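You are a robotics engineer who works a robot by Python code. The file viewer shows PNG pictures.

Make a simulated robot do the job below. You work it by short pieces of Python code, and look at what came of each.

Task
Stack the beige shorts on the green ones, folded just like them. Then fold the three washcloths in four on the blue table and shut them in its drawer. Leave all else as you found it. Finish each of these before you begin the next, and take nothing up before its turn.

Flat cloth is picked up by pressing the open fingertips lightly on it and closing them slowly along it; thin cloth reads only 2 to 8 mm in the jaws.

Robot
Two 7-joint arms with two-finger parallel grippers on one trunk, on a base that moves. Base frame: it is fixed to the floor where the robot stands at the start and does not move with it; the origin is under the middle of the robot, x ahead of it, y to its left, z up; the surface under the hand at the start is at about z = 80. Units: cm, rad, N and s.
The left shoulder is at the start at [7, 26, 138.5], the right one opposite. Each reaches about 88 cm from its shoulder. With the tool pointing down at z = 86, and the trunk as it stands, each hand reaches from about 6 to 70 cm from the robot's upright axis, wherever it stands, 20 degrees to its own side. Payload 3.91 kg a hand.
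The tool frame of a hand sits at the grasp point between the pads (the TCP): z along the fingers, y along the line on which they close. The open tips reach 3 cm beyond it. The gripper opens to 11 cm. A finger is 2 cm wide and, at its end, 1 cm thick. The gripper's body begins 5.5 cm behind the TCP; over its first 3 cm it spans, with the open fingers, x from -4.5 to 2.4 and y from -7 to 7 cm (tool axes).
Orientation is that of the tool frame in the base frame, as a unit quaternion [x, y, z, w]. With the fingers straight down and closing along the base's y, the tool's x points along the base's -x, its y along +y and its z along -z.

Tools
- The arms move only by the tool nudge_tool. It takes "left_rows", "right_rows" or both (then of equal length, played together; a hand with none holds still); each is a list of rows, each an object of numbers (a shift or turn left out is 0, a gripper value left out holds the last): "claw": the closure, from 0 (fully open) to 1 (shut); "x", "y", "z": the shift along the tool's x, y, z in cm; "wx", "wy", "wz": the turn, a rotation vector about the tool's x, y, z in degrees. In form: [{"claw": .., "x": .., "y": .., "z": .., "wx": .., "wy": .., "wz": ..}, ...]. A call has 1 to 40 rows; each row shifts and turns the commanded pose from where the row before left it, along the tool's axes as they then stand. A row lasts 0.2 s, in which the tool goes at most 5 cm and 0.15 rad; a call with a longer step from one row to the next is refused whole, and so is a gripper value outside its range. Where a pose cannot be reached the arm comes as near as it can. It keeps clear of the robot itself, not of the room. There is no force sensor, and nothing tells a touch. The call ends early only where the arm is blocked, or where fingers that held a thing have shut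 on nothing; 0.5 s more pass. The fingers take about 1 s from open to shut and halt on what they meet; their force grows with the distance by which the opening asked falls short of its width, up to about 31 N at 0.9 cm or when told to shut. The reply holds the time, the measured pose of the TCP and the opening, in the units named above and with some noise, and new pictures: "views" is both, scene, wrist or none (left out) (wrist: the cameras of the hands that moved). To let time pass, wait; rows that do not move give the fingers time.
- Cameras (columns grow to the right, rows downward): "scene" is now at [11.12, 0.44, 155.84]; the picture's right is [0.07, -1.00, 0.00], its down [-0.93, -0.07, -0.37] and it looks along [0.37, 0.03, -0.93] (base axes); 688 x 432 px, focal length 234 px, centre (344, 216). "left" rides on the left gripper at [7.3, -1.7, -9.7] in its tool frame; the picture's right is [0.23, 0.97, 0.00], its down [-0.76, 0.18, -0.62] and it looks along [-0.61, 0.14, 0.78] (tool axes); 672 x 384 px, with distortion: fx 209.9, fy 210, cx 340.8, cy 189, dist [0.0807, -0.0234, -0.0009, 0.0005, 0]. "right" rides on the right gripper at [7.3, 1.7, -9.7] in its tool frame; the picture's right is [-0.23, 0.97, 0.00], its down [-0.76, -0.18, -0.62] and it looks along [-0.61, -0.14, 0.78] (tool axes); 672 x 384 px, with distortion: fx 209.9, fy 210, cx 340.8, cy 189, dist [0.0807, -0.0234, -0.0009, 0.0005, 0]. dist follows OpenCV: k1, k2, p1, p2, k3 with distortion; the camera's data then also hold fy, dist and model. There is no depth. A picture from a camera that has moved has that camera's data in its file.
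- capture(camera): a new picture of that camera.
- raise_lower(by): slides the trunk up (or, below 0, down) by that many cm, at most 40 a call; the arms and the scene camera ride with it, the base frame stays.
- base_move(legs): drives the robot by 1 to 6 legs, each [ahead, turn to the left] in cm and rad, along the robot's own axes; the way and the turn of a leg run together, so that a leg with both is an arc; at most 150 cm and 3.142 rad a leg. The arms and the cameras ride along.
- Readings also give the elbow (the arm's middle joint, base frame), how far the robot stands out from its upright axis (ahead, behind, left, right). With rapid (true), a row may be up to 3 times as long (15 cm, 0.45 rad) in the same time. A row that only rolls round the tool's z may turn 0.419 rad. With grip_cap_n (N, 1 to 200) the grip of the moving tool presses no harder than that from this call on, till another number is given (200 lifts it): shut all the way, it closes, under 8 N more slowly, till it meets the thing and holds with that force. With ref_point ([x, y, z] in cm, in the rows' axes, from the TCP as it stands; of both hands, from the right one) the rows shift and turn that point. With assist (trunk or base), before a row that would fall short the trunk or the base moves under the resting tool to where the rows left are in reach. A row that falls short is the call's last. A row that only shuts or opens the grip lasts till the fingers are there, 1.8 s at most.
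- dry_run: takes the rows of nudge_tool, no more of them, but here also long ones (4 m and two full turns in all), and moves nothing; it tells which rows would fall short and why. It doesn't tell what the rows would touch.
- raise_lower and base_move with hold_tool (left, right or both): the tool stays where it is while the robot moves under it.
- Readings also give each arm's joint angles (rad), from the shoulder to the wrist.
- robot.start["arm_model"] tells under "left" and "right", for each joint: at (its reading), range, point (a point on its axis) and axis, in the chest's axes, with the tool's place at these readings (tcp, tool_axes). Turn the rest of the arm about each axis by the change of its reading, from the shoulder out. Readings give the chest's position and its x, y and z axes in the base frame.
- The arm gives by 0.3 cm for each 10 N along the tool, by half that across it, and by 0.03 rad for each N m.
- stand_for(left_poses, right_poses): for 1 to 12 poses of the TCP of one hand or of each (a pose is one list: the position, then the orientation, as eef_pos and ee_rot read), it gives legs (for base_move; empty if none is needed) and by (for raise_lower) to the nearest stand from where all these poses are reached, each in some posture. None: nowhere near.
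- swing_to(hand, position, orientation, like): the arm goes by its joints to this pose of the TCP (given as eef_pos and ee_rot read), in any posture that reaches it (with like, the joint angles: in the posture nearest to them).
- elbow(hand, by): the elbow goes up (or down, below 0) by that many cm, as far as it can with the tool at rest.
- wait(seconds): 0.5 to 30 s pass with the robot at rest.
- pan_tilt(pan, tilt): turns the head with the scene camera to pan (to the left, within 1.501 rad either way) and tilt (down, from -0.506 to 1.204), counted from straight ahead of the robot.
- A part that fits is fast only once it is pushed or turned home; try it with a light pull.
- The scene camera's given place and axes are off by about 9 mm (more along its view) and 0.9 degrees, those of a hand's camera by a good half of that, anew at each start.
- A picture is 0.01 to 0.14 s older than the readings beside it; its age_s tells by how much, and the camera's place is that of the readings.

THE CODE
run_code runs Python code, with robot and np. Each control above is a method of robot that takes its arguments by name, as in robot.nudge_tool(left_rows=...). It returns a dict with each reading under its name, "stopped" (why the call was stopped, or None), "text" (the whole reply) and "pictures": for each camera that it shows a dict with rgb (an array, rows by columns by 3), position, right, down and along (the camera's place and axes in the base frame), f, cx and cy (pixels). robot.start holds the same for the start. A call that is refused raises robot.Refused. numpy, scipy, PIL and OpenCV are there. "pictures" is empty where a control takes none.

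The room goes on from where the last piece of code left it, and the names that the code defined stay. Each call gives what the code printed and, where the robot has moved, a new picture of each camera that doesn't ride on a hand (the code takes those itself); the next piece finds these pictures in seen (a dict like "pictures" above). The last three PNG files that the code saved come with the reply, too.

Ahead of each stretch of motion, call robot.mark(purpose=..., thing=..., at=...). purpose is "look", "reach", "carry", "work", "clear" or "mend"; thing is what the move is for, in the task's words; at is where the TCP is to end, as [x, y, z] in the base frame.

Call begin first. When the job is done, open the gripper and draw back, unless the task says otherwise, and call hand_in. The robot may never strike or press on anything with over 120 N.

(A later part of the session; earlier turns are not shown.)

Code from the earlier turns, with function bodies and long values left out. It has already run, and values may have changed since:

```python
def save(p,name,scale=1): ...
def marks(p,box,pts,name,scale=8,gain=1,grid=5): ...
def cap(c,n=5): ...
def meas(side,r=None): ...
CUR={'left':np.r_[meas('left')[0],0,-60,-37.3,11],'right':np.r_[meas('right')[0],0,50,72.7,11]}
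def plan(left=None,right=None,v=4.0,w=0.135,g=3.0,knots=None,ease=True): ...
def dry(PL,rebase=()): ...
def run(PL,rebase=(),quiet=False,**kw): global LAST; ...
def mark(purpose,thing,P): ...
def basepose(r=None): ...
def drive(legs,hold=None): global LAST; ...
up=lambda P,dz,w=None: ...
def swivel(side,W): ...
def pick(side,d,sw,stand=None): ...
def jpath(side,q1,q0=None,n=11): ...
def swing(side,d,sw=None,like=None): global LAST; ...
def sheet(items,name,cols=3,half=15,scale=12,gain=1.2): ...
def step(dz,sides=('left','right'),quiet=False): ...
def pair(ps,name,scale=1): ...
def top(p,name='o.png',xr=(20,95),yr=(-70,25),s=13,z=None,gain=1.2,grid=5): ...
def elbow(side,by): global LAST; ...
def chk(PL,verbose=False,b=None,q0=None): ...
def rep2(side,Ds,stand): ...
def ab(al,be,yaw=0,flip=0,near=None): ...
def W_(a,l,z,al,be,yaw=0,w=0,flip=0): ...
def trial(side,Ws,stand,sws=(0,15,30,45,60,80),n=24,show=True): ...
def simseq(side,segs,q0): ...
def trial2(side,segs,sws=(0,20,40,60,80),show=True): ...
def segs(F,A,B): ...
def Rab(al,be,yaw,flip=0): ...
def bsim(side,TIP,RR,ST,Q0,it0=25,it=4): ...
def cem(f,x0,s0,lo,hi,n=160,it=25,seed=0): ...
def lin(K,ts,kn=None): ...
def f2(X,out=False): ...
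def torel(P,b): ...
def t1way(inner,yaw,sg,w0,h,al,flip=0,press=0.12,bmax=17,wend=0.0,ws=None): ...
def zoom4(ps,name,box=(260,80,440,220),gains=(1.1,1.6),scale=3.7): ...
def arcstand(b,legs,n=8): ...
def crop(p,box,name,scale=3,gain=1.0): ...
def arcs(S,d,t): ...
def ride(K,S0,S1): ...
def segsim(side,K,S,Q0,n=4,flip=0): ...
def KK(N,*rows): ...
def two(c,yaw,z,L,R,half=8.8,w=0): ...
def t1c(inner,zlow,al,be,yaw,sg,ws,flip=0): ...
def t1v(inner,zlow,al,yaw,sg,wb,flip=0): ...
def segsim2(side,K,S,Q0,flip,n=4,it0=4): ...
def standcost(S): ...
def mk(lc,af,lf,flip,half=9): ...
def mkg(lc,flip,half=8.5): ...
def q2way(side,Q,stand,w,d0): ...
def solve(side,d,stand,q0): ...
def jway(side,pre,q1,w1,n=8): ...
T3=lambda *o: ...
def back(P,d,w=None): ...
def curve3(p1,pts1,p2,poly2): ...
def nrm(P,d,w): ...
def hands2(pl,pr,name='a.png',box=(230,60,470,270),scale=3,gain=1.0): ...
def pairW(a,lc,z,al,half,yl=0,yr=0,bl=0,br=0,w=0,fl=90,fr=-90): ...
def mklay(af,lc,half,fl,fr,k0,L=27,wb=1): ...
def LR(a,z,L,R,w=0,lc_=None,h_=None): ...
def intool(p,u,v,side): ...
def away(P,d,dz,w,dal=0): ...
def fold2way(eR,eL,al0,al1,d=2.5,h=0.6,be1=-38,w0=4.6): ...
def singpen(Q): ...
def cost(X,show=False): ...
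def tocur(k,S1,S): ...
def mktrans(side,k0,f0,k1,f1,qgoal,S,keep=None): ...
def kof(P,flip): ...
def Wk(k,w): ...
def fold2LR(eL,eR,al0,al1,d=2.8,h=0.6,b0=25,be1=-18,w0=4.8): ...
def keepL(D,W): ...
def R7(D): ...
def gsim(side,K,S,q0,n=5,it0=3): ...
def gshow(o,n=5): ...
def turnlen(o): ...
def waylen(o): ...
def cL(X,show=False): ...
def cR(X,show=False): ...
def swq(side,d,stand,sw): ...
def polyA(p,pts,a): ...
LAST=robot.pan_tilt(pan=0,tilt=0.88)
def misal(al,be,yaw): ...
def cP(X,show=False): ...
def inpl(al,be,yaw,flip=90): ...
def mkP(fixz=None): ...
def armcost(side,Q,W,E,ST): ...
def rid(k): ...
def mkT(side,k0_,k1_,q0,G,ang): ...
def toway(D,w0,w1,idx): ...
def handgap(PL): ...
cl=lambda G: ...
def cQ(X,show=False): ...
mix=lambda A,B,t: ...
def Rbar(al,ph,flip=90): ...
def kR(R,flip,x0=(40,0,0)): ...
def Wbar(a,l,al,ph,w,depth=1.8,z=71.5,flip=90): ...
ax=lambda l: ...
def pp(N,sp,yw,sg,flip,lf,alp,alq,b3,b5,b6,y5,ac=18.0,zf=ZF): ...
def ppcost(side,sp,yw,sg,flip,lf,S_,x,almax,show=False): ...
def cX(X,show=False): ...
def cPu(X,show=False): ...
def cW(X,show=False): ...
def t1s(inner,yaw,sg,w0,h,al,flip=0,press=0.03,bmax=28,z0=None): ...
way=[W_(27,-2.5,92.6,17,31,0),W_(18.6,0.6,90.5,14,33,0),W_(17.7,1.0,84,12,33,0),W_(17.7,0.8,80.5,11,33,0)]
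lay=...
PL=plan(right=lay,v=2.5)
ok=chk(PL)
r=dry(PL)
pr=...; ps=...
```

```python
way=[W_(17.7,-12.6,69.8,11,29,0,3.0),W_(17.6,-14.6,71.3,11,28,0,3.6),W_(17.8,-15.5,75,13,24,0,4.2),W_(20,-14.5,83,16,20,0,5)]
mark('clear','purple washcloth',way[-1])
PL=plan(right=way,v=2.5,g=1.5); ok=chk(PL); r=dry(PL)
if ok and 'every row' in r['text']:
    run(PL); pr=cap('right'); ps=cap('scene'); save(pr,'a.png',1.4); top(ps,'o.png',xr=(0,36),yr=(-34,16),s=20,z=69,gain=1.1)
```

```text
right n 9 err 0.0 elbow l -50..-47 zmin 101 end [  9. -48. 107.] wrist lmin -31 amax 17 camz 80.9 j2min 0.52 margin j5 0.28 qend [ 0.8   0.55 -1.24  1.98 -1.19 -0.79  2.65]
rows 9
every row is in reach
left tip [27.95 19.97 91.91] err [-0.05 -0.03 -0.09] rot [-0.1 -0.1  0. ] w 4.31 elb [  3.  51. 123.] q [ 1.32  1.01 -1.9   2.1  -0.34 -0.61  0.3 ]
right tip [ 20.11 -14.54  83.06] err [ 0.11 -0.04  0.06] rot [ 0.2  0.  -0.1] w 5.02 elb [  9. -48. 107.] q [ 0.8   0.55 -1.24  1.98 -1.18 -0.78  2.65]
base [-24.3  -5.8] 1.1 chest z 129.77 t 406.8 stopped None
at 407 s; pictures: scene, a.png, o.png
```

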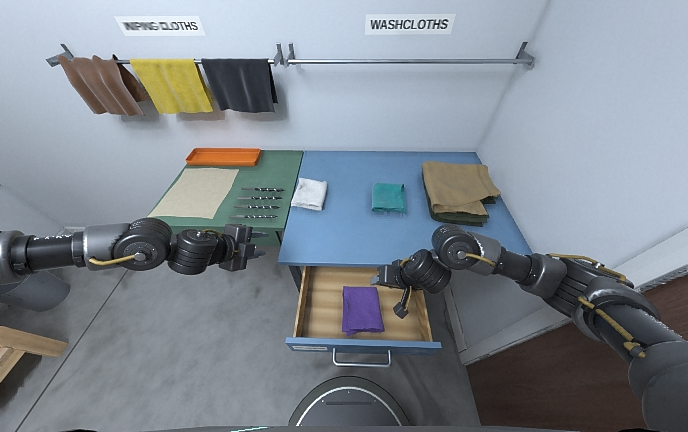

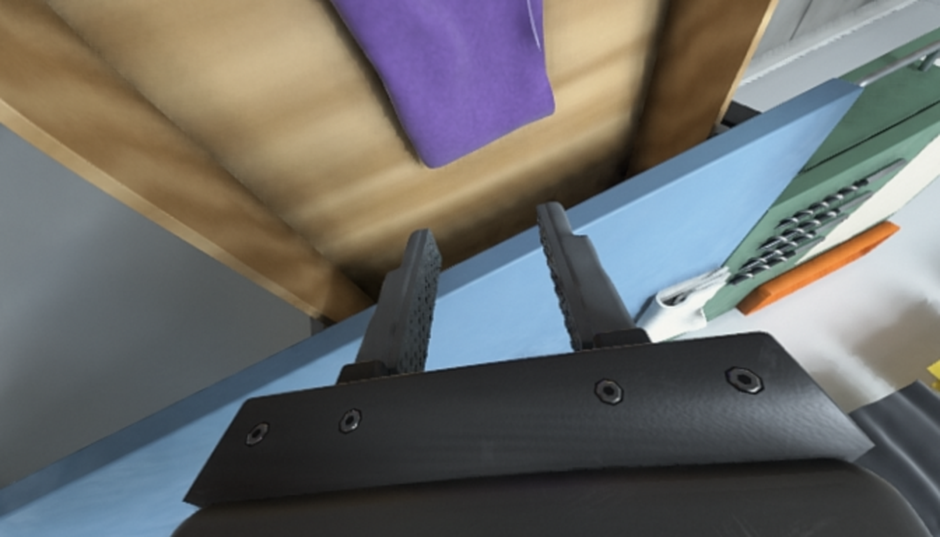

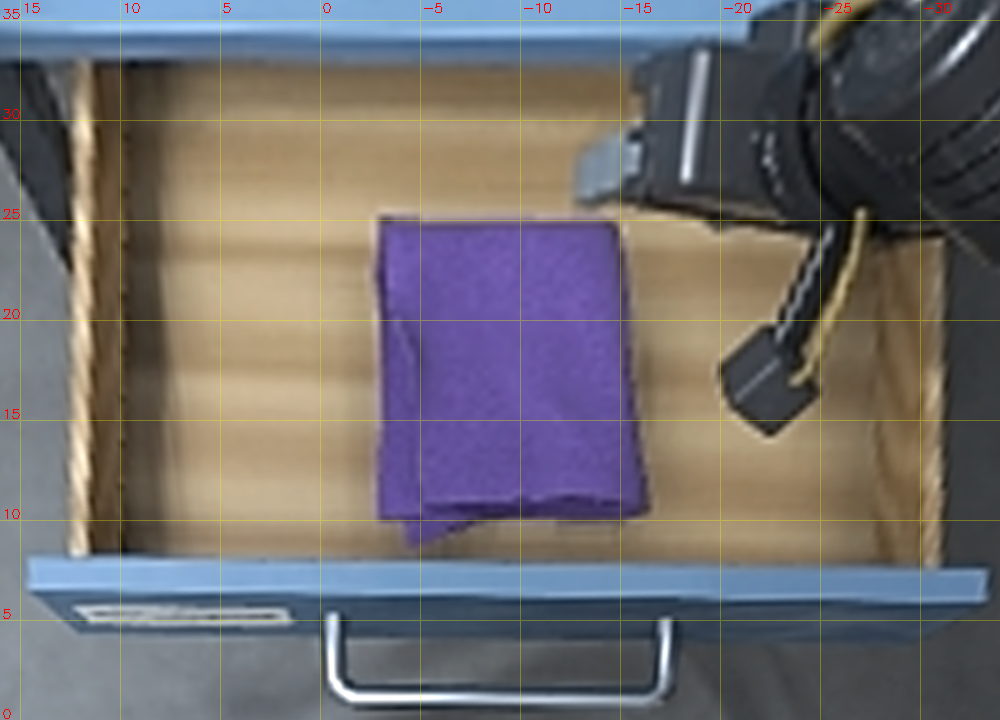

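```python
S=basepose(); qR=np.array(LAST['right_joint angles']); kRn=np.r_[kof(CUR['right'],0),0]
def pp2(N,sp,yw,sg,flip,lf,alp,alq,b3,b5,b6,y5,ac=17.2):
    a,l=sp
    return KK(N,[a-0.5,l+sg*1.0,88,alp,sg*12,yw,flip],[a,l+sg*1.0,81.1,alp,sg*12,yw,flip],[a,l+sg*3.2,81.3,alp,sg*28,yw,flip],[a-3,l+sg*7,92.5,alp+3,sg*b3,yw,flip],
      [ac+1,lf+sg*3,90.5,alq+3,sg*b5,y5,flip],[ac,lf+sg*3,80.5,alq,sg*b5,y5,flip],[ac,lf-sg*6,75.5,alq,sg*(b5+b6)/2,y5,flip],[ac,lf-sg*9,70,alq,sg*b6,y5,flip],[ac+1,lf-sg*9,83,alq+3,sg*b6,y5,flip])
def cY(X,show=False):
    N=len(X); x=X.T; S_=arcs(np.tile(S,(N,1)),x[0],x[1]); S_[:,3]=x[2]; St=S_.copy(); St[:,2]+=x[3]
    # right hand: rides along, then goes out over the table
    kr=ride(np.tile(kRn[:6],(N,1)),np.tile(S,(N,1)),S_); alp,alq,b3,b5=x[4:8]
    P=pp2(N,(59,5.3),-4,1,0,-15.5,alp,alq,b3,b5,4,0); K=np.concatenate([KK(N,list(kr.T)+[0],[46+x[8],-5+x[9],89,x[10],x[11],x[12],0]),P],1)
    o=gsim('right',K,S_,qR,6); c=o['c']+singpen(o['Q'])+np.maximum(0,alq-15)**2*0.05+1.5e-3*(alp-alq)**2+5e-4*((b3-28)**2+(b5-28)**2)+np.maximum(0,np.abs(o['Q'][:,:,4]).max(1)-1.3)**2*20+turnlen(o)*1e-3
    alp,alq,b3,b5,q3=x[13:18]; K=pp2(N,(58,-14.4),-4.5,-1,180,-2.7,alp,alq,b3,b5,4,0)
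    Q0=np.tile([0.9,0.25,0,1.2,-0.8,-0.9,-1.1],(N,1)); Q0[:,2]=q3
    o2=gsim('left',K,St,Q0,6,it0=25); c+=o2['c']+singpen(o2['Q'])+np.maximum(0,alq-22)**2*0.05+1.5e-3*(alp-alq)**2+5e-4*((b3-28)**2+(b5-28)**2)+np.maximum(0,np.abs(o2['Q'][:,:,4]).max(1)-1.3)**2*20
    if show: gshow(o,6); print(); gshow(o2,6); print(S_[0].round(1),St[0].round(1)); return o,o2
    return c+np.maximum(0,S_[:,0]+6.5)**2*0.3
x0=np.r_[16,0,129.8,0,18,13,28,28,0,0,20,15,0, 22,20,28,28,-1.2]; sY=np.r_[2,5,0,0,5,3,6,6,3,3,6,6,6, 5,3,6,6,.4]
loY=np.r_[8,-25,129.8,0,5,0,0,0,-10,-10,0,-20,-30, 5,0,0,0,-2.4]; hiY=np.r_[19,35,129.8,0,45,25,45,40,10,10,50,50,30, 45,25,45,40,.3]
c,xY=cem(cY,x0,sY,loY,hiY,n=260,it=25); print(c,xY.round(1)); oY,oY2=cY(xY[None],True)
```

```text
35.980641376356985 [ 15.8   0.4 129.8   0.   34.7  15.7  44.1  40.    4.1   0.2  29.8  20.7  10.4  42.1  15.6  42.2  40.   -1.3]
   [ 36. -14.  83.  16.  20.   0.   0.] [ 0.8   0.54 -1.24  1.98 -1.19 -0.79  2.66] elb [ 25. -48. 107.] wr [ 30. -21. 103.] cam [ 24. -16.  94.] 0.0
   [50. -5. 89. 30. 21. 10.  0.] [ 0.97  0.33 -1.21  1.62 -0.99 -0.75  2.27] elb [ 30. -40. 110.] wr [ 41. -13. 107.] cam [36. -8. 97.] 0.0
   [58.  6. 88. 35. 12. -4.  0.] [ 1.09 -0.15 -1.32  0.92 -0.77 -0.91  2.21] elb [ 32. -21. 113.] wr [ 46.   3. 106.] cam [44.  8. 95.] 0.0
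   [59.  6. 81. 35. 12. -4.  0.] [ 1.03 -0.23 -1.46  0.67 -0.54 -0.74  2.08] elb [ 30. -19. 111.] wr [46.  3. 99.] cam [44.  8. 88.] 0.0
   [59.  8. 81. 35. 28. -4.  0.] [ 0.97 -0.13 -1.46  0.81 -0.35 -0.59  2.12] elb [ 30. -22. 109.] wr [46.  1. 97.] cam [44.  8. 88.] 0.0
   [56. 12. 92. 38. 44. -4.  0.] [ 0.97  0.   -1.37  1.28 -0.27 -0.76  2.25] elb [ 31. -27. 109.] wr [ 42.   1. 105.] cam [41. 11. 98.] 0.0
   [ 18. -12.  90.  19.  40.   0.   0.] [ 0.37  0.81 -1.27  2.49 -0.52 -1.05  2.25] elb [ 11. -56. 104.] wr [ 12. -26. 105.] cam [  6. -18.  99.] 3.23
   [ 17. -12.  80.  16.  40.   0.   0.] [ 0.04  0.77 -1.11  2.26 -0.28 -0.78  1.77] elb [  2. -55. 101.] wr [ 11. -26.  97.] cam [  5. -18.  90.] 0.0
   [ 17. -22.  76.  16.  22.   0.   0.] [ 0.04  0.86 -1.12  2.22 -0.32 -0.96  1.73] elb [  2. -58. 103.] wr [ 11. -29.  95.] cam [  5. -24.  86.] 0.0
   [ 17. -24.  70.  16.   4.   0.   0.] [ 0.06  0.74 -1.23  2.07 -0.11 -1.24  1.48] elb [  3. -54. 100.] wr [ 11. -26.  91.] cam [  5. -24.  81.] 0.01
   [ 18. -24.  83.  19.   4.   0.   0.] [-0.39  0.45 -0.53  2.47 -0.06 -1.61  0.79] elb [-11. -46.  97.] wr [ 11. -26. 104.] cam [  6. -24.  93.] 0.0

   [ 58. -15.  88.  42. -12.  -4. 180.] [ 1.04 -0.08 -1.42  1.11 -0.55 -0.92 -1.13] elb [ 30.  16. 111.] wr [ 43. -11. 104.] cam [ 55. -10. 103.] 0.0
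   [ 58. -15.  81.  42. -12.  -4. 180.] [ 0.99 -0.15 -1.57  0.87 -0.35 -0.76 -1.21] elb [ 29.  13. 109.] wr [ 44. -11.  97.] cam [ 55. -10.  96.] 0.0
   [ 58. -18.  81.  42. -28.  -4. 180.] [ 0.94 -0.1  -1.53  0.9  -0.2  -0.56 -1.17] elb [ 28.  15. 108.] wr [44. -9. 96.] cam [56. -9. 94.] 0.0
   [ 55. -21.  92.  45. -42.  -4. 180.] [ 0.95  0.   -1.42  1.31 -0.17 -0.73 -1.06] elb [ 29.  19. 108.] wr [ 40. -10. 104.] cam [ 52.  -9. 103.] 0.0
   [ 18.  -6.  90.  19. -40.   0. 180.] [ 0.69  0.44 -1.51  2.46 -0.89 -1.21 -0.33] elb [ 20.  35. 102.] wr [ 11.   8. 106.] cam [ 22.   6. 101.] 0.0
   [ 17.  -6.  80.  16. -40.   0. 180.] [ 0.02  0.48 -1.02  2.17 -0.46 -0.94 -1.4 ] elb [-0. 36. 95.] wr [11.  8. 97.] cam [21.  6. 91.] 0.0
   [ 17.   3.  76.  16. -22.   0. 180.] [ 0.04  0.58 -1.04  2.15 -0.54 -1.13 -1.38] elb [ 0. 39. 97.] wr [11. 11. 95.] cam [21. 11. 89.] 0.0
   [ 17.   6.  70.  16.  -4.   0. 180.] [ 0.18  0.52 -1.32  1.99 -0.27 -1.38 -1.53] elb [ 4. 37. 96.] wr [11.  8. 91.] cam [21.  9. 85.] 0.0
   [ 18.   6.  83.  19.  -4.   0. 180.] [-0.07  0.4  -0.91  2.38 -0.22 -1.77 -1.96] elb [-3. 33. 94.] wr [ 11.   8. 104.] cam [22.  9. 98.] 0.0
[ -8.5  -5.3   1.5 129.8] [ -8.5  -5.3   1.5 129.8]
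at 407 s; pictures: none, as the robot has not moved
```

```python
def pk(N,sp,yw,sg,flip,alp,b3):
    a,l=sp; return KK(N,[a-0.5,l+sg*1.0,88,alp,sg*12,yw,flip],[a,l+sg*1.0,81.1,alp,sg*12,yw,flip],[a,l+sg*3.2,81.3,alp,sg*28,yw,flip],[a-3,l+sg*7,92.8,alp+3,sg*b3,yw,flip])
def plc(N,sg,flip,lf,alq,b5,b6=4,ac=17.2):
    return KK(N,[ac+1.5,lf+sg*3,92.5,alq+3,sg*b5,0,flip],[ac,lf+sg*3,80.5,alq,sg*b5,0,flip],[ac,lf-sg*6,75.5,alq,sg*(b5+b6)/2,0,flip],[ac,lf-sg*9,70,alq,sg*b6,0,flip],[ac+1,lf-sg*9,82,alq+3,sg*b6,0,flip])
def rideK(K,S0_,S1_): return np.concatenate([ride(K[:,:6],S0_,S1_),K[:,6:]],1)
j5p=lambda o: np.maximum(0,np.abs(o['Q'][:,:,4]).max(1)-1.3)**2*20+singpen(o['Q'])+o['c']
def cZ(X,show=False):
    N=len(X); x=X.T; S0_=np.tile(S,(N,1)); Sa=arcs(S0_,x[0],x[1]); Sb=arcs(Sa,x[2],x[3]); Sc=arcs(Sb,x[4],x[5])
    alp,alq,b3,b5=x[6:10]; P=pk(N,(59,5.3),-4,1,0,alp,b3); Pq=plc(N,1,0,-15.5,alq,b5)
    K=np.concatenate([rideK(np.tile(kRn,(N,1)),S0_,Sa)[:,None],KK(N,[46+x[10],0+x[11],89,x[12],x[13],x[14],0]),P,rideK(Pq[:,0],Sb,Sa)[:,None]],1)
    o1=gsim('right',K,Sa,qR,6); o2=gsim('right',Pq,Sb,o1['Q'][:,-1],6)
    c=j5p(o1)+j5p(o2)+np.maximum(0,alq-15)**2*0.05+1.5e-3*(alp-alq)**2+5e-4*((b3-28)**2+(b5-28)**2)+turnlen(o1)*1e-3
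    alp,alq,b3,b5,q3=x[15:20]; P=pk(N,(58,-14.4),-4.5,-1,180,alp,b3); Pq=plc(N,-1,180,-2.7,alq,b5)
    Q0=np.tile([0.9,0.25,0,1.2,-0.8,-0.9,-1.1],(N,1)); Q0[:,2]=q3
    o3=gsim('left',np.concatenate([P,rideK(Pq[:,0],Sc,Sb)[:,None]],1),Sb,Q0,6,it0=25); o4=gsim('left',Pq,Sc,o3['Q'][:,-1],6)
    c+=j5p(o3)+j5p(o4)+np.maximum(0,alq-22)**2*0.05+1.5e-3*(alp-alq)**2+5e-4*((b3-28)**2+(b5-28)**2)
    c+=np.maximum(0,np.maximum(Sa[:,0],Sb[:,0])+9)**2*0.3+1e-4*(x[1]**2+x[3]**2+x[5]**2)+1e-3*(x[2]**2+x[4]**2)
    if show:
        for o in (o1,o2,o3,o4): gshow(o,6); print()
        print(Sa[0].round(1),Sb[0].round(1),Sc[0].round(1)); return (o1,o2,o3,o4),(Sa[0],Sb[0],Sc[0])
    return c
x0=np.r_[14,18,0,-36,-3,30, 18,13,28,28,0,0,20,15,5, 22,20,28,28,-1.2]; sZ=np.r_[2,5,3,6,3,8, 5,3,6,6,3,3,6,6,6, 5,3,6,6,.4]
c,xZ=cem(cZ,x0,sZ,np.r_[8,0,-15,-70,-20,0, 5,0,0,0,-10,-10,0,-20,-30, 5,0,0,0,-2.4],np.r_[19,40,10,0,10,60, 45,25,45,40,10,10,50,50,30, 45,25,45,40,.3],n=260,it=28); print(c,xZ.round(1)); oZ,SS=cZ(xZ[None],True)
```

```text
1.023705016474607 [ 10.8  15.1 -10.  -49.8  -3.6  24.3  20.7  15.7  38.5  31.8   4.7   3.8  12.7  20.7   4.3  26.5  22.6  28.3  38.6  -1.2]
   [31. -1. 83. 16. 20. 15.  0.] [ 0.8   0.54 -1.24  1.98 -1.19 -0.79  2.66] elb [ 29. -36. 107.] wr [ 27. -10. 103.] cam [21. -6. 94.] 0.0
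   [51.  4. 89. 13. 21.  4.  0.] [ 1.1   0.36 -1.15  1.3  -1.21 -0.47  2.47] elb [ 35. -28. 114.] wr [ 46.  -4. 109.] cam [ 40.   1. 100.] 0.0
   [58.  6. 88. 21. 12. -4.  0.] [ 1.2   0.13 -1.26  0.85 -1.07 -0.6   2.38] elb [ 35. -19. 117.] wr [ 50.   3. 108.] cam [46.  7. 98.] 0.0
   [59.  6. 81. 21. 12. -4.  0.] [ 1.13  0.05 -1.33  0.61 -0.86 -0.49  2.21] elb [ 33. -16. 114.] wr [ 51.   3. 101.] cam [46.  7. 91.] 0.0
   [59.  8. 81. 21. 28. -4.  0.] [ 1.04  0.18 -1.27  0.81 -0.67 -0.37  2.22] elb [ 33. -22. 112.] wr [51. -1. 99.] cam [46.  6. 91.] 0.0
   [56. 12. 93. 24. 39. -4.  0.] [ 1.05  0.31 -1.15  1.29 -0.74 -0.58  2.46] elb [ 34. -26. 112.] wr [ 46.   0. 109.] cam [ 43.   9. 101.] 0.0
   [21. 22. 92. 19. 32. 50.  0.] [ 1.04  0.07 -1.33  1.72 -1.14 -0.43  2.41] elb [ 32. -17. 111.] wr [ 25.   9. 110.] cam [ 16.  10. 102.] 0.0

   [ 19. -12.  92.  19.  32.   0.   0.] [ 1.04  0.07 -1.33  1.72 -1.14 -0.43  2.41] elb [ -4. -46. 111.] wr [ 12. -23. 110.] cam [  6. -17. 102.] 0.0
   [ 17. -12.  80.  16.  32.   0.   0.] [ 0.87  0.08 -1.45  1.49 -0.92 -0.4   2.07] elb [ -7. -44. 106.] wr [ 11. -24.  98.] cam [  6. -17.  91.] 0.0
   [ 17. -22.  76.  16.  18.   0.   0.] [ 0.91  0.14 -1.53  1.4  -0.92 -0.49  1.97] elb [ -8. -46. 107.] wr [ 11. -28.  96.] cam [  6. -23.  86.] 0.0
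   [ 17. -24.  70.  16.   4.   0.   0.] [ 0.89  0.05 -1.65  1.24 -0.86 -0.65  1.9 ] elb [ -7. -43. 106.] wr [ 11. -26.  91.] cam [  6. -24.  81.] 0.0
   [ 18. -24.  82.  19.   4.   0.   0.] [ 1.03  0.09 -1.5   1.56 -1.23 -0.72  2.25] elb [ -5. -46. 110.] wr [ 11. -26. 103.] cam [  6. -24.  92.] 0.0

   [ 58. -15.  88.  27. -12.  -4. 180.] [ 1.03  0.49 -0.89  0.95 -0.97 -0.73 -1.11] elb [ 31.  11. 114.] wr [ 48. -11. 107.] cam [ 59. -11. 103.] 0.0
   [ 58. -15.  81.  27. -12.  -4. 180.] [ 0.98  0.42 -0.96  0.74 -0.74 -0.6  -1.28] elb [ 30.   9. 111.] wr [ 49. -11. 100.] cam [ 60. -11.  96.] 0.0
   [ 58. -18.  81.  27. -28.  -4. 180.] [ 0.9   0.46 -0.87  0.79 -0.64 -0.38 -1.27] elb [ 29.  12. 110.] wr [49. -8. 99.] cam [60. -9. 95.] 0.0
   [ 55. -21.  93.  30. -28.  -4. 180.] [ 0.94  0.52 -0.79  1.2  -0.87 -0.69 -0.98] elb [ 30.  13. 112.] wr [ 45. -12. 110.] cam [ 56. -12. 106.] 0.0
   [ 16. -25.  92.  26. -39. -24. 180.] [ 0.59  0.42 -0.9   2.2  -1.21 -1.05 -0.38] elb [ 22.  14. 101.] wr [ 13. -10. 108.] cam [ 22. -16. 104.] 0.0

   [ 19.  -6.  92.  26. -39.   0. 180.] [ 0.59  0.42 -0.9   2.2  -1.21 -1.05 -0.38] elb [  8.  33. 101.] wr [  9.   7. 108.] cam [ 20.   6. 104.] 0.0
   [ 17.  -6.  80.  23. -39.   0. 180.] [ 0.25  0.43 -0.89  1.93 -0.47 -0.89 -1.28] elb [-3. 35. 96.] wr [ 9.  7. 96.] cam [20.  6. 92.] 0.0
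   [ 17.   3.  76.  23. -21.   0. 180.] [ 0.25  0.53 -0.91  1.91 -0.57 -1.05 -1.27] elb [-3. 38. 97.] wr [ 9. 11. 94.] cam [20. 11. 90.] 0.0
   [ 17.   6.  70.  23.  -4.   0. 180.] [ 0.32  0.47 -1.08  1.74 -0.48 -1.25 -1.38] elb [-1. 36. 97.] wr [ 9.  8. 90.] cam [20.  9. 86.] 0.0
   [ 18.   6.  82.  26.  -4.   0. 180.] [-0.01  0.05 -0.24  2.07 -0.94 -1.65 -1.78] elb [-13.  24.  92.] wr [  9.   8. 102.] cam [20.  9. 98.] 0.0

[-13.7  -4.   16.3 129.8] [-23.2  -2.6 -33.5 129.8] [-26.6  -1.3  -9.2 129.8]
at 407 s; pictures: none, as the robot has not moved
```

```python
def mkD(turn):
  def cD(X,show=False):
    N=len(X); x=X.T.copy(); S0_=np.tile(S,(N,1))
    if turn: x[2]=S[3]
    else: x[3]=0
    Sa=arcs(S0_,x[0],x[1]); Sa[:,3]=x[2]; Sb=Sa.copy(); Sb[:,2]+=x[3]; Sc=arcs(Sb,x[4],x[5])
    alp,alq,b3,b5=x[6:10]; P=pk(N,(59,5.3),-4,1,0,alp,b3); Pq=plc(N,1,0,-15.5,alq,b5)
    K=np.concatenate([rideK(np.tile(kRn,(N,1)),S0_,Sa)[:,None],KK(N,[46+x[10],0+x[11],89,x[12],x[13],x[14],0]),P,rideK(Pq[:,0],Sc,Sa)[:,None]],1)
    o1=gsim('right',K,Sa,qR,6); o2=gsim('right',Pq,Sc,o1['Q'][:,-1],6)
    c=j5p(o1)+j5p(o2)+np.maximum(0,alq-14)**2*0.05+1.5e-3*(alp-alq)**2+5e-4*((b3-28)**2+(b5-28)**2)+turnlen(o1)*1e-3
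    alp,alq,b3,b5,q3=x[15:20]; P=pk(N,(58,-14.4),-4.5,-1,180,alp,b3); Pq=plc(N,-1,180,-2.7,alq,b5); Wt=Pq[:,0].copy(); Wt[:,0]=x[20]; Wt[:,1]=x[21]
    Q0=np.tile([0.9,0.25,0,1.2,-0.8,-0.9,-1.1],(N,1)); Q0[:,2]=q3
    o3=gsim('left',np.concatenate([P,rideK(Wt,Sc,Sb)[:,None]],1),Sb,Q0,6,it0=25); o4=gsim('left',np.concatenate([Wt[:,None],Pq],1),Sc,o3['Q'][:,-1],6)
    c+=j5p(o3)+j5p(o4)+np.maximum(0,alq-20)**2*0.05+1.5e-3*(alp-alq)**2+5e-4*((b3-28)**2+(b5-28)**2)+3e-3*waylen(o4)
    c+=np.maximum(0,Sa[:,0]+7)**2*0.3+1e-4*(x[1]**2+x[3]**2+x[5]**2)+np.maximum(0,-27-Sc[:,0])**2*0.1
    if show:
        for o in (o1,o2,o3,o4): gshow(o,6); print()
        print(Sa[0].round(1),Sb[0].round(1),Sc[0].round(1)); return (o1,o2,o3,o4),(Sa[0],Sb[0],Sc[0])
    return c
  return cD
RD={}
for turn in (True,False):
    x0=np.r_[16,13 if turn else 2,120,-26,-16,13 if turn else 0, 18,13,28,28,0,0,20,15,5, 22,20,28,28,-1.2, 30,3]; sZ=np.r_[1.5,4,4,5,2,4, 5,2,5,5,3,3,6,6,6, 5,2,5,5,.3, 4,2]
    f=mkD(turn); c,x=cem(f,x0,sZ,np.r_[8,-20,110,-50,-22,-30, 5,0,0,0,-10,-10,0,-20,-30, 5,0,0,0,-2.4,19,2],np.r_[19,30,135,0,-5,40, 45,25,45,40,10,10,50,50,30, 45,25,45,40,.3,45,15],n=260,it=30); print(turn,c,x.round(1)); RD[turn]=(x,)+f(x[None],True)
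```

```text
True 0.8848024544738944 [ 15.9  13.3 115.3 -32.7 -19.9   0.9  19.1  14.9  36.3  32.7   1.2   2.7  13.3  25.9  11.3  21.9  21.1  29.8  40.   -1.2  24.7   4.2]
   [37. -2. 83. 16. 20. 13.  0.] [ 0.8   0.54 -1.24  1.98 -1.19 -0.79  2.66] elb [ 33. -37. 107.] wr [ 32. -10. 103.] cam [26. -7. 94.] 0.0
   [47.  3. 89. 13. 26. 11.  0.] [ 0.98  0.47 -1.13  1.66 -1.2  -0.49  2.53] elb [ 37. -34. 111.] wr [ 44.  -7. 108.] cam [ 37.  -3. 100.] 0.0
   [58.  6. 88. 19. 12. -4.  0.] [ 1.16  0.16 -1.24  1.07 -1.19 -0.67  2.55] elb [ 39. -21. 116.] wr [ 51.   2. 108.] cam [46.  7. 98.] 0.0
   [59.  6. 81. 19. 12. -4.  0.] [ 1.09  0.12 -1.33  0.9  -0.96 -0.61  2.38] elb [ 38. -20. 113.] wr [ 52.   2. 101.] cam [47.  7. 91.] 0.0
   [59.  8. 81. 19. 28. -4.  0.] [ 1.    0.23 -1.29  1.06 -0.71 -0.49  2.33] elb [ 37. -25. 110.] wr [ 51.  -1. 100.] cam [46.  6. 91.] 0.0
   [56. 12. 93. 22. 36. -4.  0.] [ 1.04  0.29 -1.17  1.44 -0.85 -0.67  2.58] elb [ 38. -27. 112.] wr [ 47.   1. 109.] cam [ 43.   9. 102.] 0.0
   [39.  8. 92. 18. 33. 32.  0.] [ 1.02  0.45 -1.22  1.86 -1.1  -0.37  2.44] elb [ 38. -33. 112.] wr [ 39.  -5. 110.] cam [ 31.  -2. 102.] 0.0

   [ 19. -12.  92.  18.  33.   0.   0.] [ 1.02  0.45 -1.22  1.86 -1.1  -0.37  2.44] elb [ -4. -47. 112.] wr [ 12. -24. 110.] cam [  7. -17. 102.] 0.0
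   [ 17. -12.  80.  15.  33.   0.   0.] [ 0.83  0.43 -1.3   1.61 -0.89 -0.35  2.1 ] elb [ -7. -45. 106.] wr [ 12. -24.  98.] cam [  6. -17.  91.] 0.0
   [ 17. -22.  76.  15.  18.   0.   0.] [ 0.86  0.48 -1.38  1.52 -0.91 -0.45  1.99] elb [ -7. -46. 107.] wr [ 12. -28.  96.] cam [  6. -23.  87.] 0.0
   [ 17. -24.  70.  15.   4.   0.   0.] [ 0.85  0.39 -1.49  1.37 -0.87 -0.64  1.92] elb [ -6. -44. 106.] wr [ 12. -26.  91.] cam [  6. -24.  81.] 0.0
   [ 18. -24.  82.  18.   4.   0.   0.] [ 1.    0.45 -1.38  1.69 -1.23 -0.69  2.28] elb [ -4. -46. 111.] wr [ 11. -26. 103.] cam [  6. -24.  93.] 0.0

   [ 58. -15.  88.  22. -12.  -4. 180.] [ 0.98  0.2  -0.9   1.19 -1.25 -0.92 -0.84] elb [ 38.  14. 110.] wr [ 50. -11. 108.] cam [ 60. -11. 103.] 0.0
   [ 58. -15.  81.  22. -12.  -4. 180.] [ 0.92  0.19 -1.01  1.06 -0.95 -0.84 -1.06] elb [ 37.  14. 108.] wr [ 50. -11. 101.] cam [ 61. -11.  96.] 0.0
   [ 58. -18.  81.  22. -28.  -4. 180.] [ 0.83  0.27 -0.97  1.14 -0.75 -0.62 -1.13] elb [ 36.  17. 106.] wr [51. -7. 99.] cam [61. -9. 94.] 0.0
   [ 55. -21.  93.  25. -30.  -4. 180.] [ 0.9   0.23 -0.85  1.43 -1.07 -0.86 -0.78] elb [ 37.  15. 108.] wr [ 47. -11. 110.] cam [ 57. -12. 106.] 0.0
   [ 44.  -3.  92.  24. -40.  -1. 180.] [ 0.43  0.74 -0.62  2.19 -1.02 -0.78 -0.59] elb [ 27.  37. 104.] wr [ 35.  10. 108.] cam [ 46.   9. 104.] 0.0

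   [ 25.   4.  92.  24. -40.   0. 180.] [ 0.43  0.74 -0.62  2.19 -1.02 -0.78 -0.59] elb [  8.  44. 104.] wr [ 16.  17. 108.] cam [ 27.  16. 104.] 0.0
   [ 19.  -6.  92.  24. -40.   0. 180.] [ 0.54  0.46 -0.83  2.21 -1.2  -1.08 -0.33] elb [ 10.  33. 101.] wr [ 10.   7. 108.] cam [ 21.   6. 104.] 0.0
   [ 17.  -6.  80.  21. -40.   0. 180.] [ 0.18  0.45 -0.81  1.94 -0.41 -0.9  -1.28] elb [-1. 36. 96.] wr [ 9.  7. 96.] cam [20.  6. 91.] 0.0
   [ 17.   3.  76.  21. -22.   0. 180.] [ 0.18  0.54 -0.82  1.94 -0.57 -1.08 -1.22] elb [-0. 40. 97.] wr [ 9. 11. 95.] cam [20. 11. 89.] 0.0
   [ 17.   6.  70.  21.  -4.   0. 180.] [ 0.25  0.47 -0.95  1.76 -0.56 -1.3  -1.29] elb [ 1. 36. 96.] wr [ 9.  8. 90.] cam [20.  9. 86.] 0.0
   [ 18.   6.  82.  24.  -4.   0. 180.] [-0.03  0.04 -0.19  2.09 -0.89 -1.7  -1.76] elb [-11.  26.  92.] wr [  9.   8. 102.] cam [20.  9. 98.] 0.0

[ -8.6  -3.5  14.5 129.8] [ -8.6  -3.5 -18.3 129.8] [-27.5   2.6 -17.3 129.8]
False 13.645205636021347 [ 18.8   1.4 130.1 -25.2 -22.   -2.9  39.2  15.3  44.1  37.1   3.    2.8  15.5  28.2  14.4  43.2  19.2  45.   21.2  -2.1  30.7   7.5]
   [ 39. -13.  83.  16.  20.   1.   0.] [ 0.79  0.55 -1.24  1.98 -1.18 -0.79  2.64] elb [ 28. -47. 107.] wr [ 33. -20. 103.] cam [ 27. -15.  94.] 0.0
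   [49.  3. 89. 16. 28. 14.  0.] [ 1.01  0.19 -1.19  1.44 -1.12 -0.45  2.31] elb [ 35. -34. 111.] wr [ 46.  -8. 108.] cam [39. -4. 99.] 0.0
   [58.  6. 88. 39. 12. -4.  0.] [ 1.06 -0.08 -1.42  1.14 -0.77 -1.05  2.37] elb [ 35. -23. 112.] wr [ 44.   4. 105.] cam [43.  8. 94.] 0.0
   [59.  6. 81. 39. 12. -4.  0.] [ 1.02 -0.13 -1.61  0.94 -0.52 -0.9   2.28] elb [ 34. -21. 111.] wr [45.  4. 98.] cam [44.  8. 87.] 0.0
   [59.  8. 81. 39. 28. -4.  0.] [ 0.99 -0.05 -1.67  1.04 -0.25 -0.75  2.32] elb [ 34. -24. 109.] wr [45.  1. 96.] cam [44.  9. 87.] 0.0
   [56. 12. 93. 42. 44. -4.  0.] [ 1.04  0.05 -1.61  1.43 -0.12 -0.92  2.4 ] elb [ 35. -28. 111.] wr [ 40.   2. 104.] cam [41. 11. 97.] 0.0
   [ 41. -10.  92.  18.  37.   3.   0.] [ 1.04  0.69 -1.44  2.12 -0.79 -0.55  2.67] elb [ 31. -51. 115.] wr [ 35. -23. 109.] cam [ 29. -15. 102.] 0.0

   [ 19. -12.  92.  18.  37.   0.   0.] [ 1.04  0.69 -1.44  2.12 -0.79 -0.55  2.67] elb [  6. -53. 115.] wr [ 12. -25. 109.] cam [  7. -17. 102.] 0.0
   [ 17. -12.  80.  15.  37.   0.   0.] [ 0.81  0.65 -1.5   1.86 -0.52 -0.47  2.29] elb [  2. -52. 108.] wr [ 11. -25.  97.] cam [  6. -18.  90.] 0.0
   [ 17. -22.  76.  15.  21.   0.   0.] [ 0.85  0.7  -1.57  1.8  -0.65 -0.59  2.27] elb [  2. -54. 110.] wr [ 11. -29.  95.] cam [  6. -24.  86.] 0.0
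   [ 17. -24.  70.  15.   4.   0.   0.] [ 0.85  0.56 -1.65  1.64 -0.79 -0.78  2.32] elb [  4. -49. 108.] wr [ 11. -26.  91.] cam [  6. -24.  81.] 0.0
   [ 18. -24.  82.  18.   4.   0.   0.] [ 1.03  0.6  -1.56  1.96 -1.26 -0.81  2.78] elb [  8. -50. 113.] wr [ 11. -26. 103.] cam [  6. -24.  92.] 0.0

   [ 58. -15.  88.  43. -12.  -4. 180.] [ 1.14 -0.1  -1.65  1.2  -0.63 -0.91 -0.81] elb [ 34.  16. 114.] wr [ 43. -11. 104.] cam [ 55. -10. 103.] 0.0
   [ 58. -15.  81.  43. -12.  -4. 180.] [ 1.07 -0.16 -1.81  0.99 -0.41 -0.78 -0.9 ] elb [ 33.  14. 112.] wr [ 43. -11.  97.] cam [ 55. -10.  96.] 0.0
   [ 58. -18.  81.  43. -28.  -4. 180.] [ 1.03 -0.1  -1.82  1.02 -0.17 -0.62 -0.87] elb [ 32.  16. 110.] wr [44. -9. 95.] cam [55. -9. 94.] 0.0
   [ 55. -21.  93.  46. -45.  -4. 180.] [ 1.08  0.   -1.73  1.4  -0.05 -0.77 -0.78] elb [ 34.  20. 112.] wr [ 40.  -9. 104.] cam [ 52.  -9. 103.] 0.0
   [ 52.  11.  92.  22. -21.   3. 180.] [ 1.3   0.61 -1.59  1.79 -0.92 -0.44 -0.51] elb [ 31.  42. 121.] wr [ 43.  18. 111.] cam [ 54.  18. 107.] 0.0

   [ 31.   8.  92.  22. -21.   0. 180.] [ 1.3   0.61 -1.59  1.79 -0.92 -0.44 -0.51] elb [ 11.  39. 121.] wr [ 22.  15. 111.] cam [ 33.  15. 107.] 0.0
   [ 19.  -6.  92.  22. -21.   0. 180.] [ 1.3   0.26 -1.66  2.04 -1.21 -0.75  0.13] elb [ 16.  27. 120.] wr [ 10.   2. 111.] cam [ 21.   2. 107.] 0.0
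   [ 17.  -6.  80.  19. -21.   0. 180.] [ 1.05  0.3  -1.75  1.81 -0.8  -0.81 -0.37] elb [ 11.  29. 111.] wr [ 10.   2. 100.] cam [21.  2. 94.] 0.0
   [ 17.   3.  76.  19. -13.   0. 180.] [ 1.03  0.43 -1.84  1.78 -0.74 -0.82 -0.5 ] elb [ 10.  33. 111.] wr [10.  8. 96.] cam [21.  8. 90.] 0.0
   [ 17.   6.  70.  19.  -4.   0. 180.] [ 0.97  0.36 -1.9   1.61 -0.74 -0.84 -0.56] elb [  9.  31. 109.] wr [10.  8. 91.] cam [21.  9. 86.] 0.0
   [ 18.   6.  82.  22.  -4.   0. 180.] [ 1.14  0.38 -1.77  1.93 -1.26 -0.88 -0.08] elb [ 12.  31. 115.] wr [ 10.   8. 102.] cam [21.  9. 98.] 0.0

[ -5.5  -5.1   2.6 130.1] [ -5.5  -5.1   2.6 130.1] [-27.5  -5.5  -0.3 130.1]
at 407 s; pictures: none, as the robot has not moved
```

```python
xD,oD,(Sa,Sb,Sc)=RD[True]
mark('reach','white washcloth',W_(59,6.3,81,19,12,-4))
drive([[15.7,np.radians(13.5)]])
if not LAST['stopped']:
    Hw=W_(58.3,6.0,86.5,20,12,-4,5.5)
    PL=plan(right=[W_(47,2.5,87.5,16,22,9,5.3),Hw]); ok=chk(PL); r=dry(PL)
    if ok and 'every row' in r['text']:
        run(PL); pr=cap('right'); save(pr,'a.png',1.5); top(pr,'o.png',xr=(46,74),yr=(-6,24),s=24,z=81.2,gain=1.0)
```

```text
left tip [35.99 34.02 91.94] err [0. 0. 0.] rot [ 0. -0.  0.] w 4.31 elb [  4.  59. 123.] q [ 1.31  1.01 -1.9   2.1  -0.34 -0.61  0.3 ]
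right tip [36.62 -1.39 83.08] err [0. 0. 0.] rot [0. 0. 0.] w 5.02 elb [ 34. -37. 107.] q [ 0.8   0.55 -1.24  1.98 -1.18 -0.78  2.66]
base [-8.2 -3.3] 14.8 chest z 129.78 t 408.9 stopped None
right n 7 err 0.0 elbow l -37..-22 zmin 107 end [ 39. -22. 114.] wrist lmin -14 amax 52 camz 93.9 j2min 0.18 margin j5 0.25 qend [ 1.12  0.18 -1.23  1.1  -1.15 -0.71  2.54]
rows 7
every row is in reach
left tip [36.05 34.02 91.9 ] err [ 0.06  0.   -0.04] rot [-0.1 -0.1 -0. ] w 4.31 elb [  4.  59. 123.] q [ 1.31  1.01 -1.9   2.1  -0.34 -0.61  0.3 ]
right tip [58.4   6.02 86.46] err [ 0.1   0.02 -0.04] rot [ 0.   0.2 -0.1] w 5.3 elb [ 39. -21. 114.] q [ 1.12  0.18 -1.22  1.09 -1.16 -0.72  2.53]
base [-8.2 -3.3] 14.8 chest z 129.82 t 410.8 stopped None
at 411 s; pictures: scene, a.png, o.png
```

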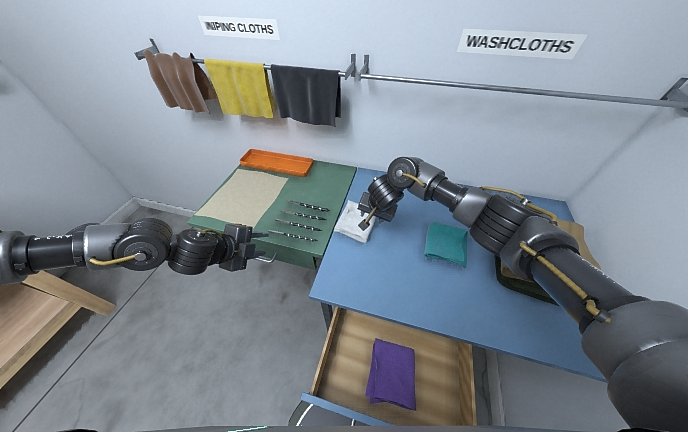

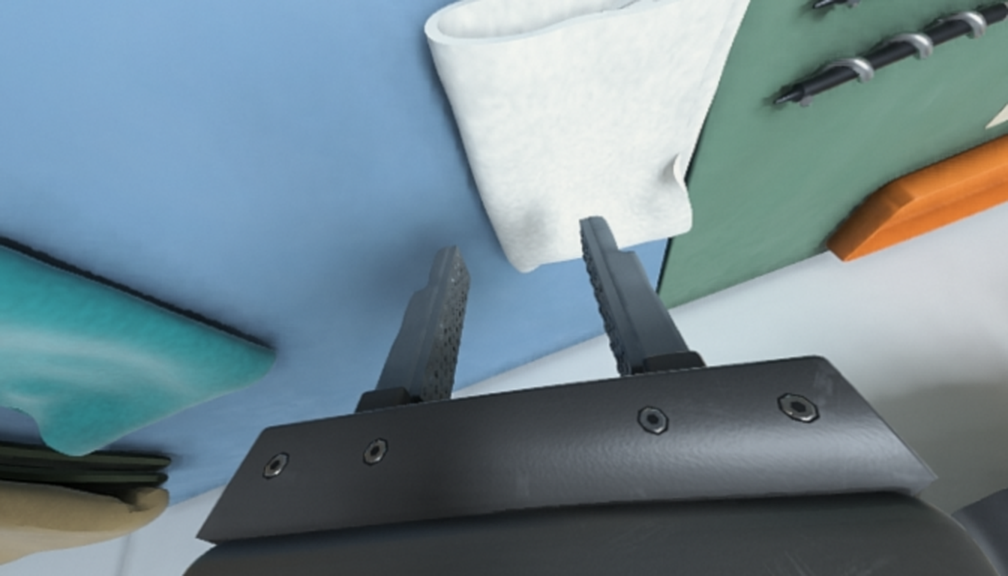

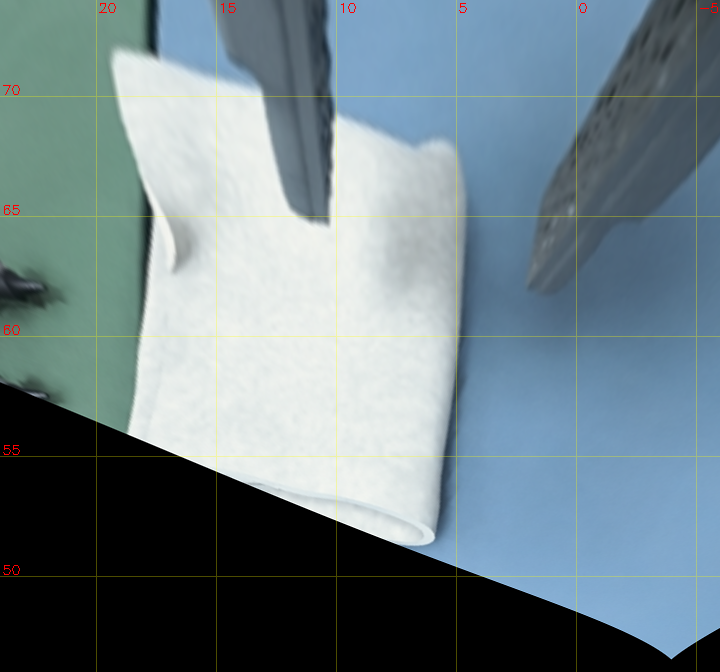

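```python
T=t1s((59.5,8.8),-5,1,5.5,1.2,19)
PL=plan(right=[up(T[0],2.4),T[0]],v=1.6); ok=chk(PL); r=dry(PL)
if ok and 'every row' in r['text']:
    run(PL)
    e=meas('right')[0]-T[0][:3]
    if abs(e[2])<0.5:
        PL=plan(right=T[1:],g=0.5,v=1,ease=False)
        if chk(PL): run(PL)
    pr=cap('right'); marks(pr,(200,0,540,260),[],'a.png',scale=3.2,grid=10,gain=0.9)
```

```text
right n 5 err 0.0 elbow l -22..-20 zmin 112 end [ 38. -20. 112.] wrist lmin -2 amax 53 camz 91.3 j2min 0.13 margin j5 0.34 qend [ 1.07  0.13 -1.29  0.89 -0.97 -0.65  2.37]
rows 5
every row is in reach
left tip [36.   34.07 91.91] err [ 0.02  0.05 -0.03] rot [-0.1 -0.1 -0. ] w 4.31 elb [  4.  59. 123.] q [ 1.31  1.01 -1.9   2.1  -0.34 -0.61  0.3 ]
right tip [59.37  6.09 81.03] err [ 0.1  -0.03  0.16] rot [ 0.1 -0.1 -0.1] w 5.3 elb [ 38. -20. 112.] q [ 1.07  0.13 -1.27  0.9  -0.97 -0.66  2.36]
base [-8.2 -3.3] 14.8 chest z 129.83 t 412.2 stopped None
right n 12 err 0.0 elbow l -25..-20 zmin 110 end [ 37. -25. 110.] wrist lmin -7 amax 53 camz 90.8 j2min 0.13 margin j5 0.51 qend [ 0.97  0.25 -1.23  1.05 -0.72 -0.51  2.3 ]
left tip [36.   34.07 91.9 ] err [ 0.02  0.05 -0.04] rot [-0.1 -0.1 -0. ] w 4.31 elb [  4.  59. 123.] q [ 1.32  1.01 -1.9   2.1  -0.34 -0.61  0.31]
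right tip [59.53  8.27 81.25] err [0.08 0.   0.15] rot [-0.1  0.1 -0.3] w 0.86 elb [ 37. -25. 110.] q [ 0.98  0.25 -1.25  1.06 -0.72 -0.51  2.33]
base [-8.2 -3.3] 14.8 chest z 129.71 t 415.4 stopped None
at 415 s; pictures: scene, a.png
```

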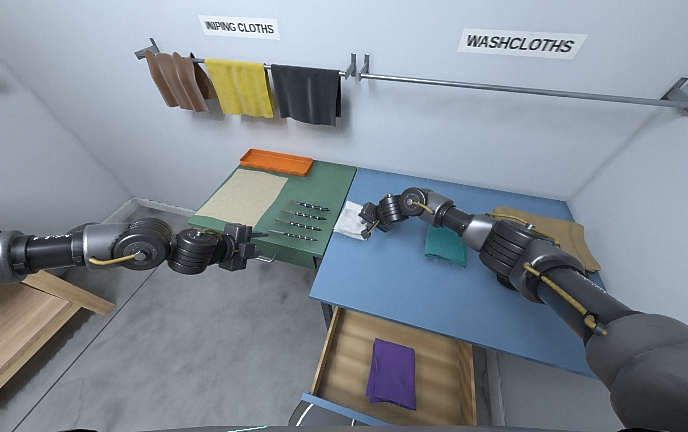

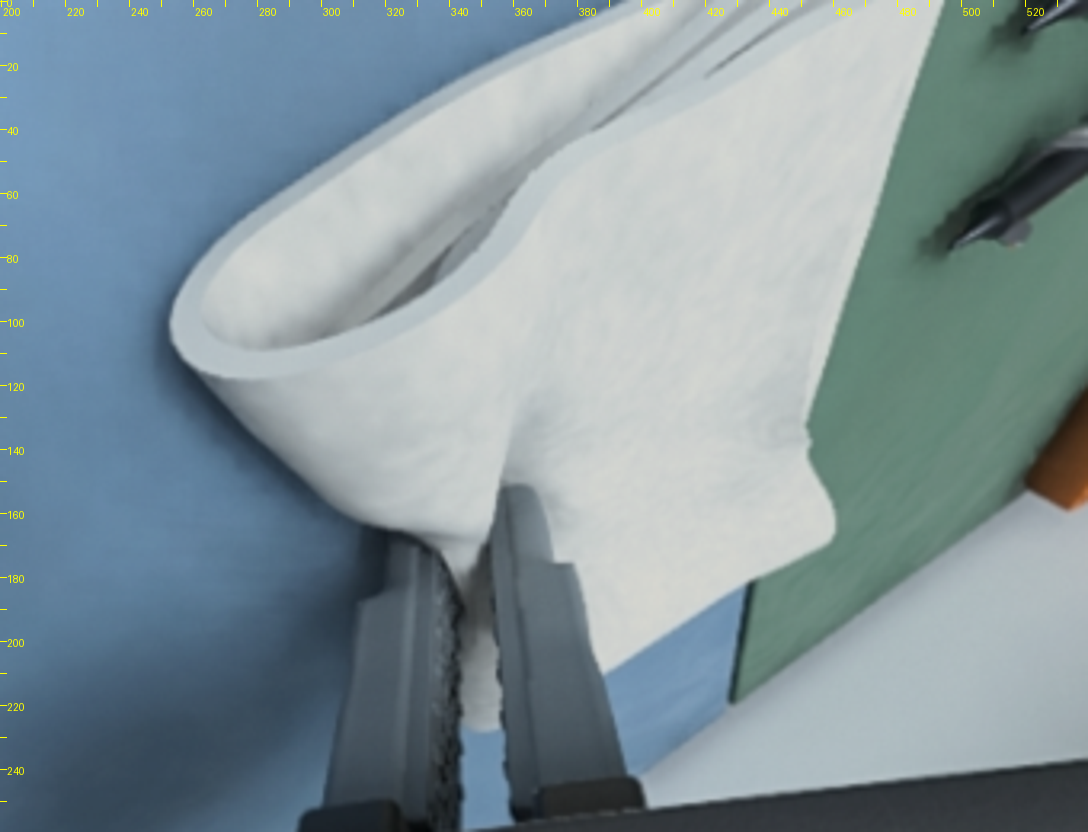

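```python
Sa=basepose(); Sb=Sa.copy(); Sb[2]=-18.3; Sc=arcs(Sb[None],np.array([-20.]),np.array([0.]))[0]; print(Sa,Sc)
kw=ride(np.array([[18.3,-13,93.2,18,33,0.]]),Sc[None],Sa[None])[0]; print(kw.round(1))
mark('carry','white washcloth',W_(17.2,-24.3,70,14,4,0))
way=[W_(59.3,9,84.5,19,29,-5),W_(58.7,11,89,20,32,-5),W_(56,12,93,21,35,-2),W_(47,10.5,93.5,19,34,15),W_(*kw)]
PL=plan(right=way,v=3.0); ok=chk(PL); r=dry(PL); print(handgap(PL))
if ok and 'every row' in r['text']:
    run(PL); pr=cap('right'); pl=cap('left'); pair([pl,pr],'a.png',1.2)
```

```text
[ -8.60638928  -3.37113683  15.08032874 129.71      ] [-27.59489883   2.90871229 -18.3        129.71      ]
[38.5  8.6 93.2 18.  33.  33.4]
right n 12 err 0.0 elbow l -32..-25 zmin 110 end [ 38. -32. 112.] wrist lmin -9 amax 51 camz 91.0 j2min 0.25 margin j5 0.32 qend [ 1.    0.45 -1.17  1.86 -1.15 -0.36  2.43]
rows 12
every row is in reach
25.361843149759252
left tip [36.05 34.07 91.87] err [ 0.06  0.06 -0.07] rot [-0.1 -0.1 -0. ] w 4.31 elb [  4.  59. 123.] q [ 1.31  1.01 -1.9   2.1  -0.34 -0.61  0.3 ]
right tip [38.53  8.62 93.09] err [ 0.06  0.03 -0.11] rot [-0.3  0.3 -0.2] w 0.83 elb [ 38. -32. 112.] q [ 1.    0.45 -1.18  1.86 -1.14 -0.37  2.44]
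base [-8.2 -3.3] 14.8 chest z 129.82 t 418.3 stopped None
at 419 s; pictures: scene, a.png
```

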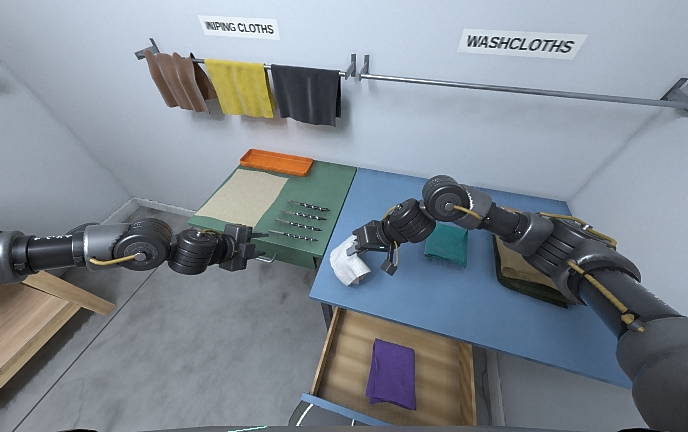

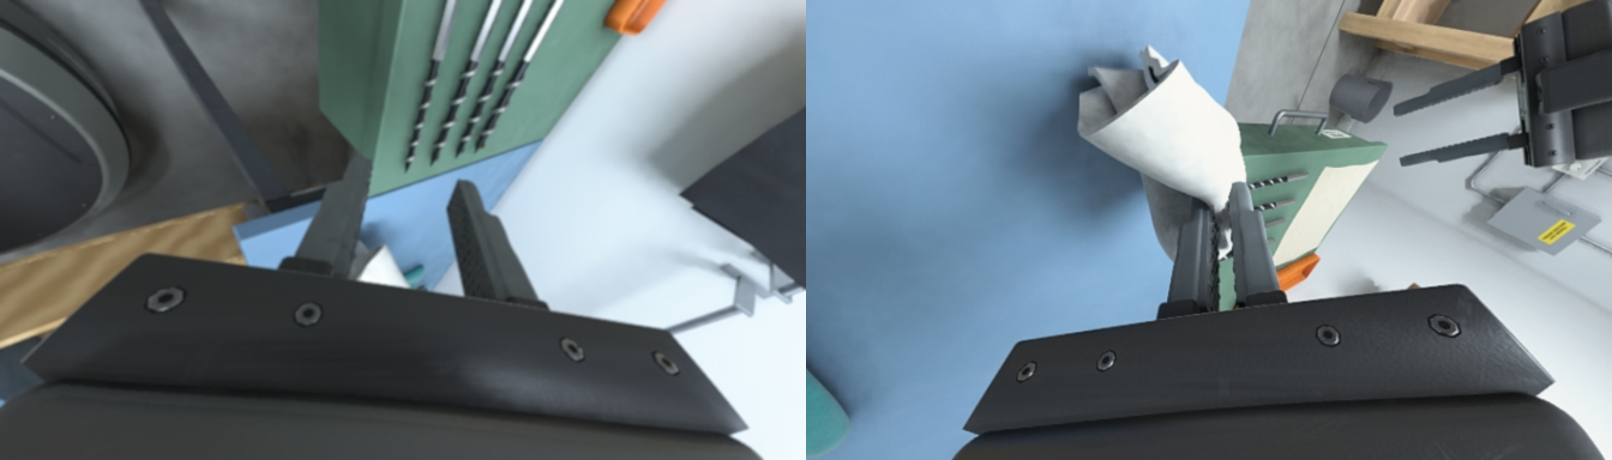

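```python
mark('reach','teal washcloth',W_(58,-15.4,81,22,-12,-4.5,0,180))
drive([[0,np.radians(-33.2)]])
ps=cap('scene'); top(ps,'o.png',xr=(30,76),yr=(-40,12),s=18,z=81.2)
Ht=W_(57.5,-15,87,23,-12,-4.5,5.5,180); Sb=basepose()
qT,el,s_=swq('left',Ht,Sb,72); print(qT.round(2),el.round(0),s_); jpath('left',qT)
```

```text
left tip [49.31  3.67 91.87] err [0. 0. 0.] rot [-0.  0. -0.] w 4.31 elb [ 36.  41. 123.] q [ 1.31  1.01 -1.9   2.1  -0.34 -0.61  0.3 ]
right tip [ 37.51 -18.99  93.14] err [0. 0. 0.] rot [-0. -0. -0.] w 0.83 elb [ 15. -53. 112.] q [ 1.    0.45 -1.18  1.86 -1.14 -0.37  2.44]
base [-8.4 -3.6] -18.1 chest z 129.82 t 421.0 stopped None
[ 1.02  0.23 -1.06  1.21 -1.17 -0.85 -0.77] [ 39.  15. 111.] 71.84185905943899
tip [49.2  3.8 91.9] cam [47.4 17.7 99.7] wr [ 39.5  14.9 108.2] elb [ 36.2  41.6 123.1]
tip [52.1  1.9 91.5] cam [ 50.5  15.2 100.5] wr [ 41.7  12.3 107.9] elb [ 37.6  39.2 122. ]
tip [54.6 -0.1 91.3] cam [ 53.2  12.5 101.3] wr [ 43.7   9.6 107.7] elb [ 38.8  36.6 120.9]
tip [56.8 -2.2 91.2] cam [ 55.5   9.6 102.2] wr [ 45.3   6.9 107.7] elb [ 39.8  33.9 119.7]
tip [58.5 -4.2 91.2] cam [ 57.3   6.6 103. ] wr [ 46.7   4.1 107.7] elb [ 40.4  31.2 118.5]
tip [59.8 -6.3 91. ] cam [ 58.7   3.7 103.6] wr [ 47.9   1.4 107.8] elb [ 40.8  28.5 117.2]
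tip [60.5 -8.2 90.6] cam [ 59.8   0.8 104. ] wr [ 48.7  -1.1 107.8] elb [ 41.   25.8 116. ]
tip [ 60.7 -10.   90.1] cam [ 60.4  -2.1 104.1] wr [ 49.3  -3.6 107.8] elb [ 40.9  23.  114.7]
tip [ 60.2 -11.8  89.3] cam [ 60.7  -4.8 103.8] wr [ 49.6  -5.9 107.6] elb [ 40.5  20.2 113.6]
tip [ 59.2 -13.4  88.3] cam [ 60.7  -7.5 103.2] wr [ 49.6  -8.1 107.3] elb [ 39.9  17.5 112.4]
tip [ 57.5 -15.   87. ] cam [ 60.2 -10.2 102.2] wr [ 49.3 -10.1 106.8] elb [ 39.1  14.9 111.4]
at 422 s; pictures: scene, o.png
```

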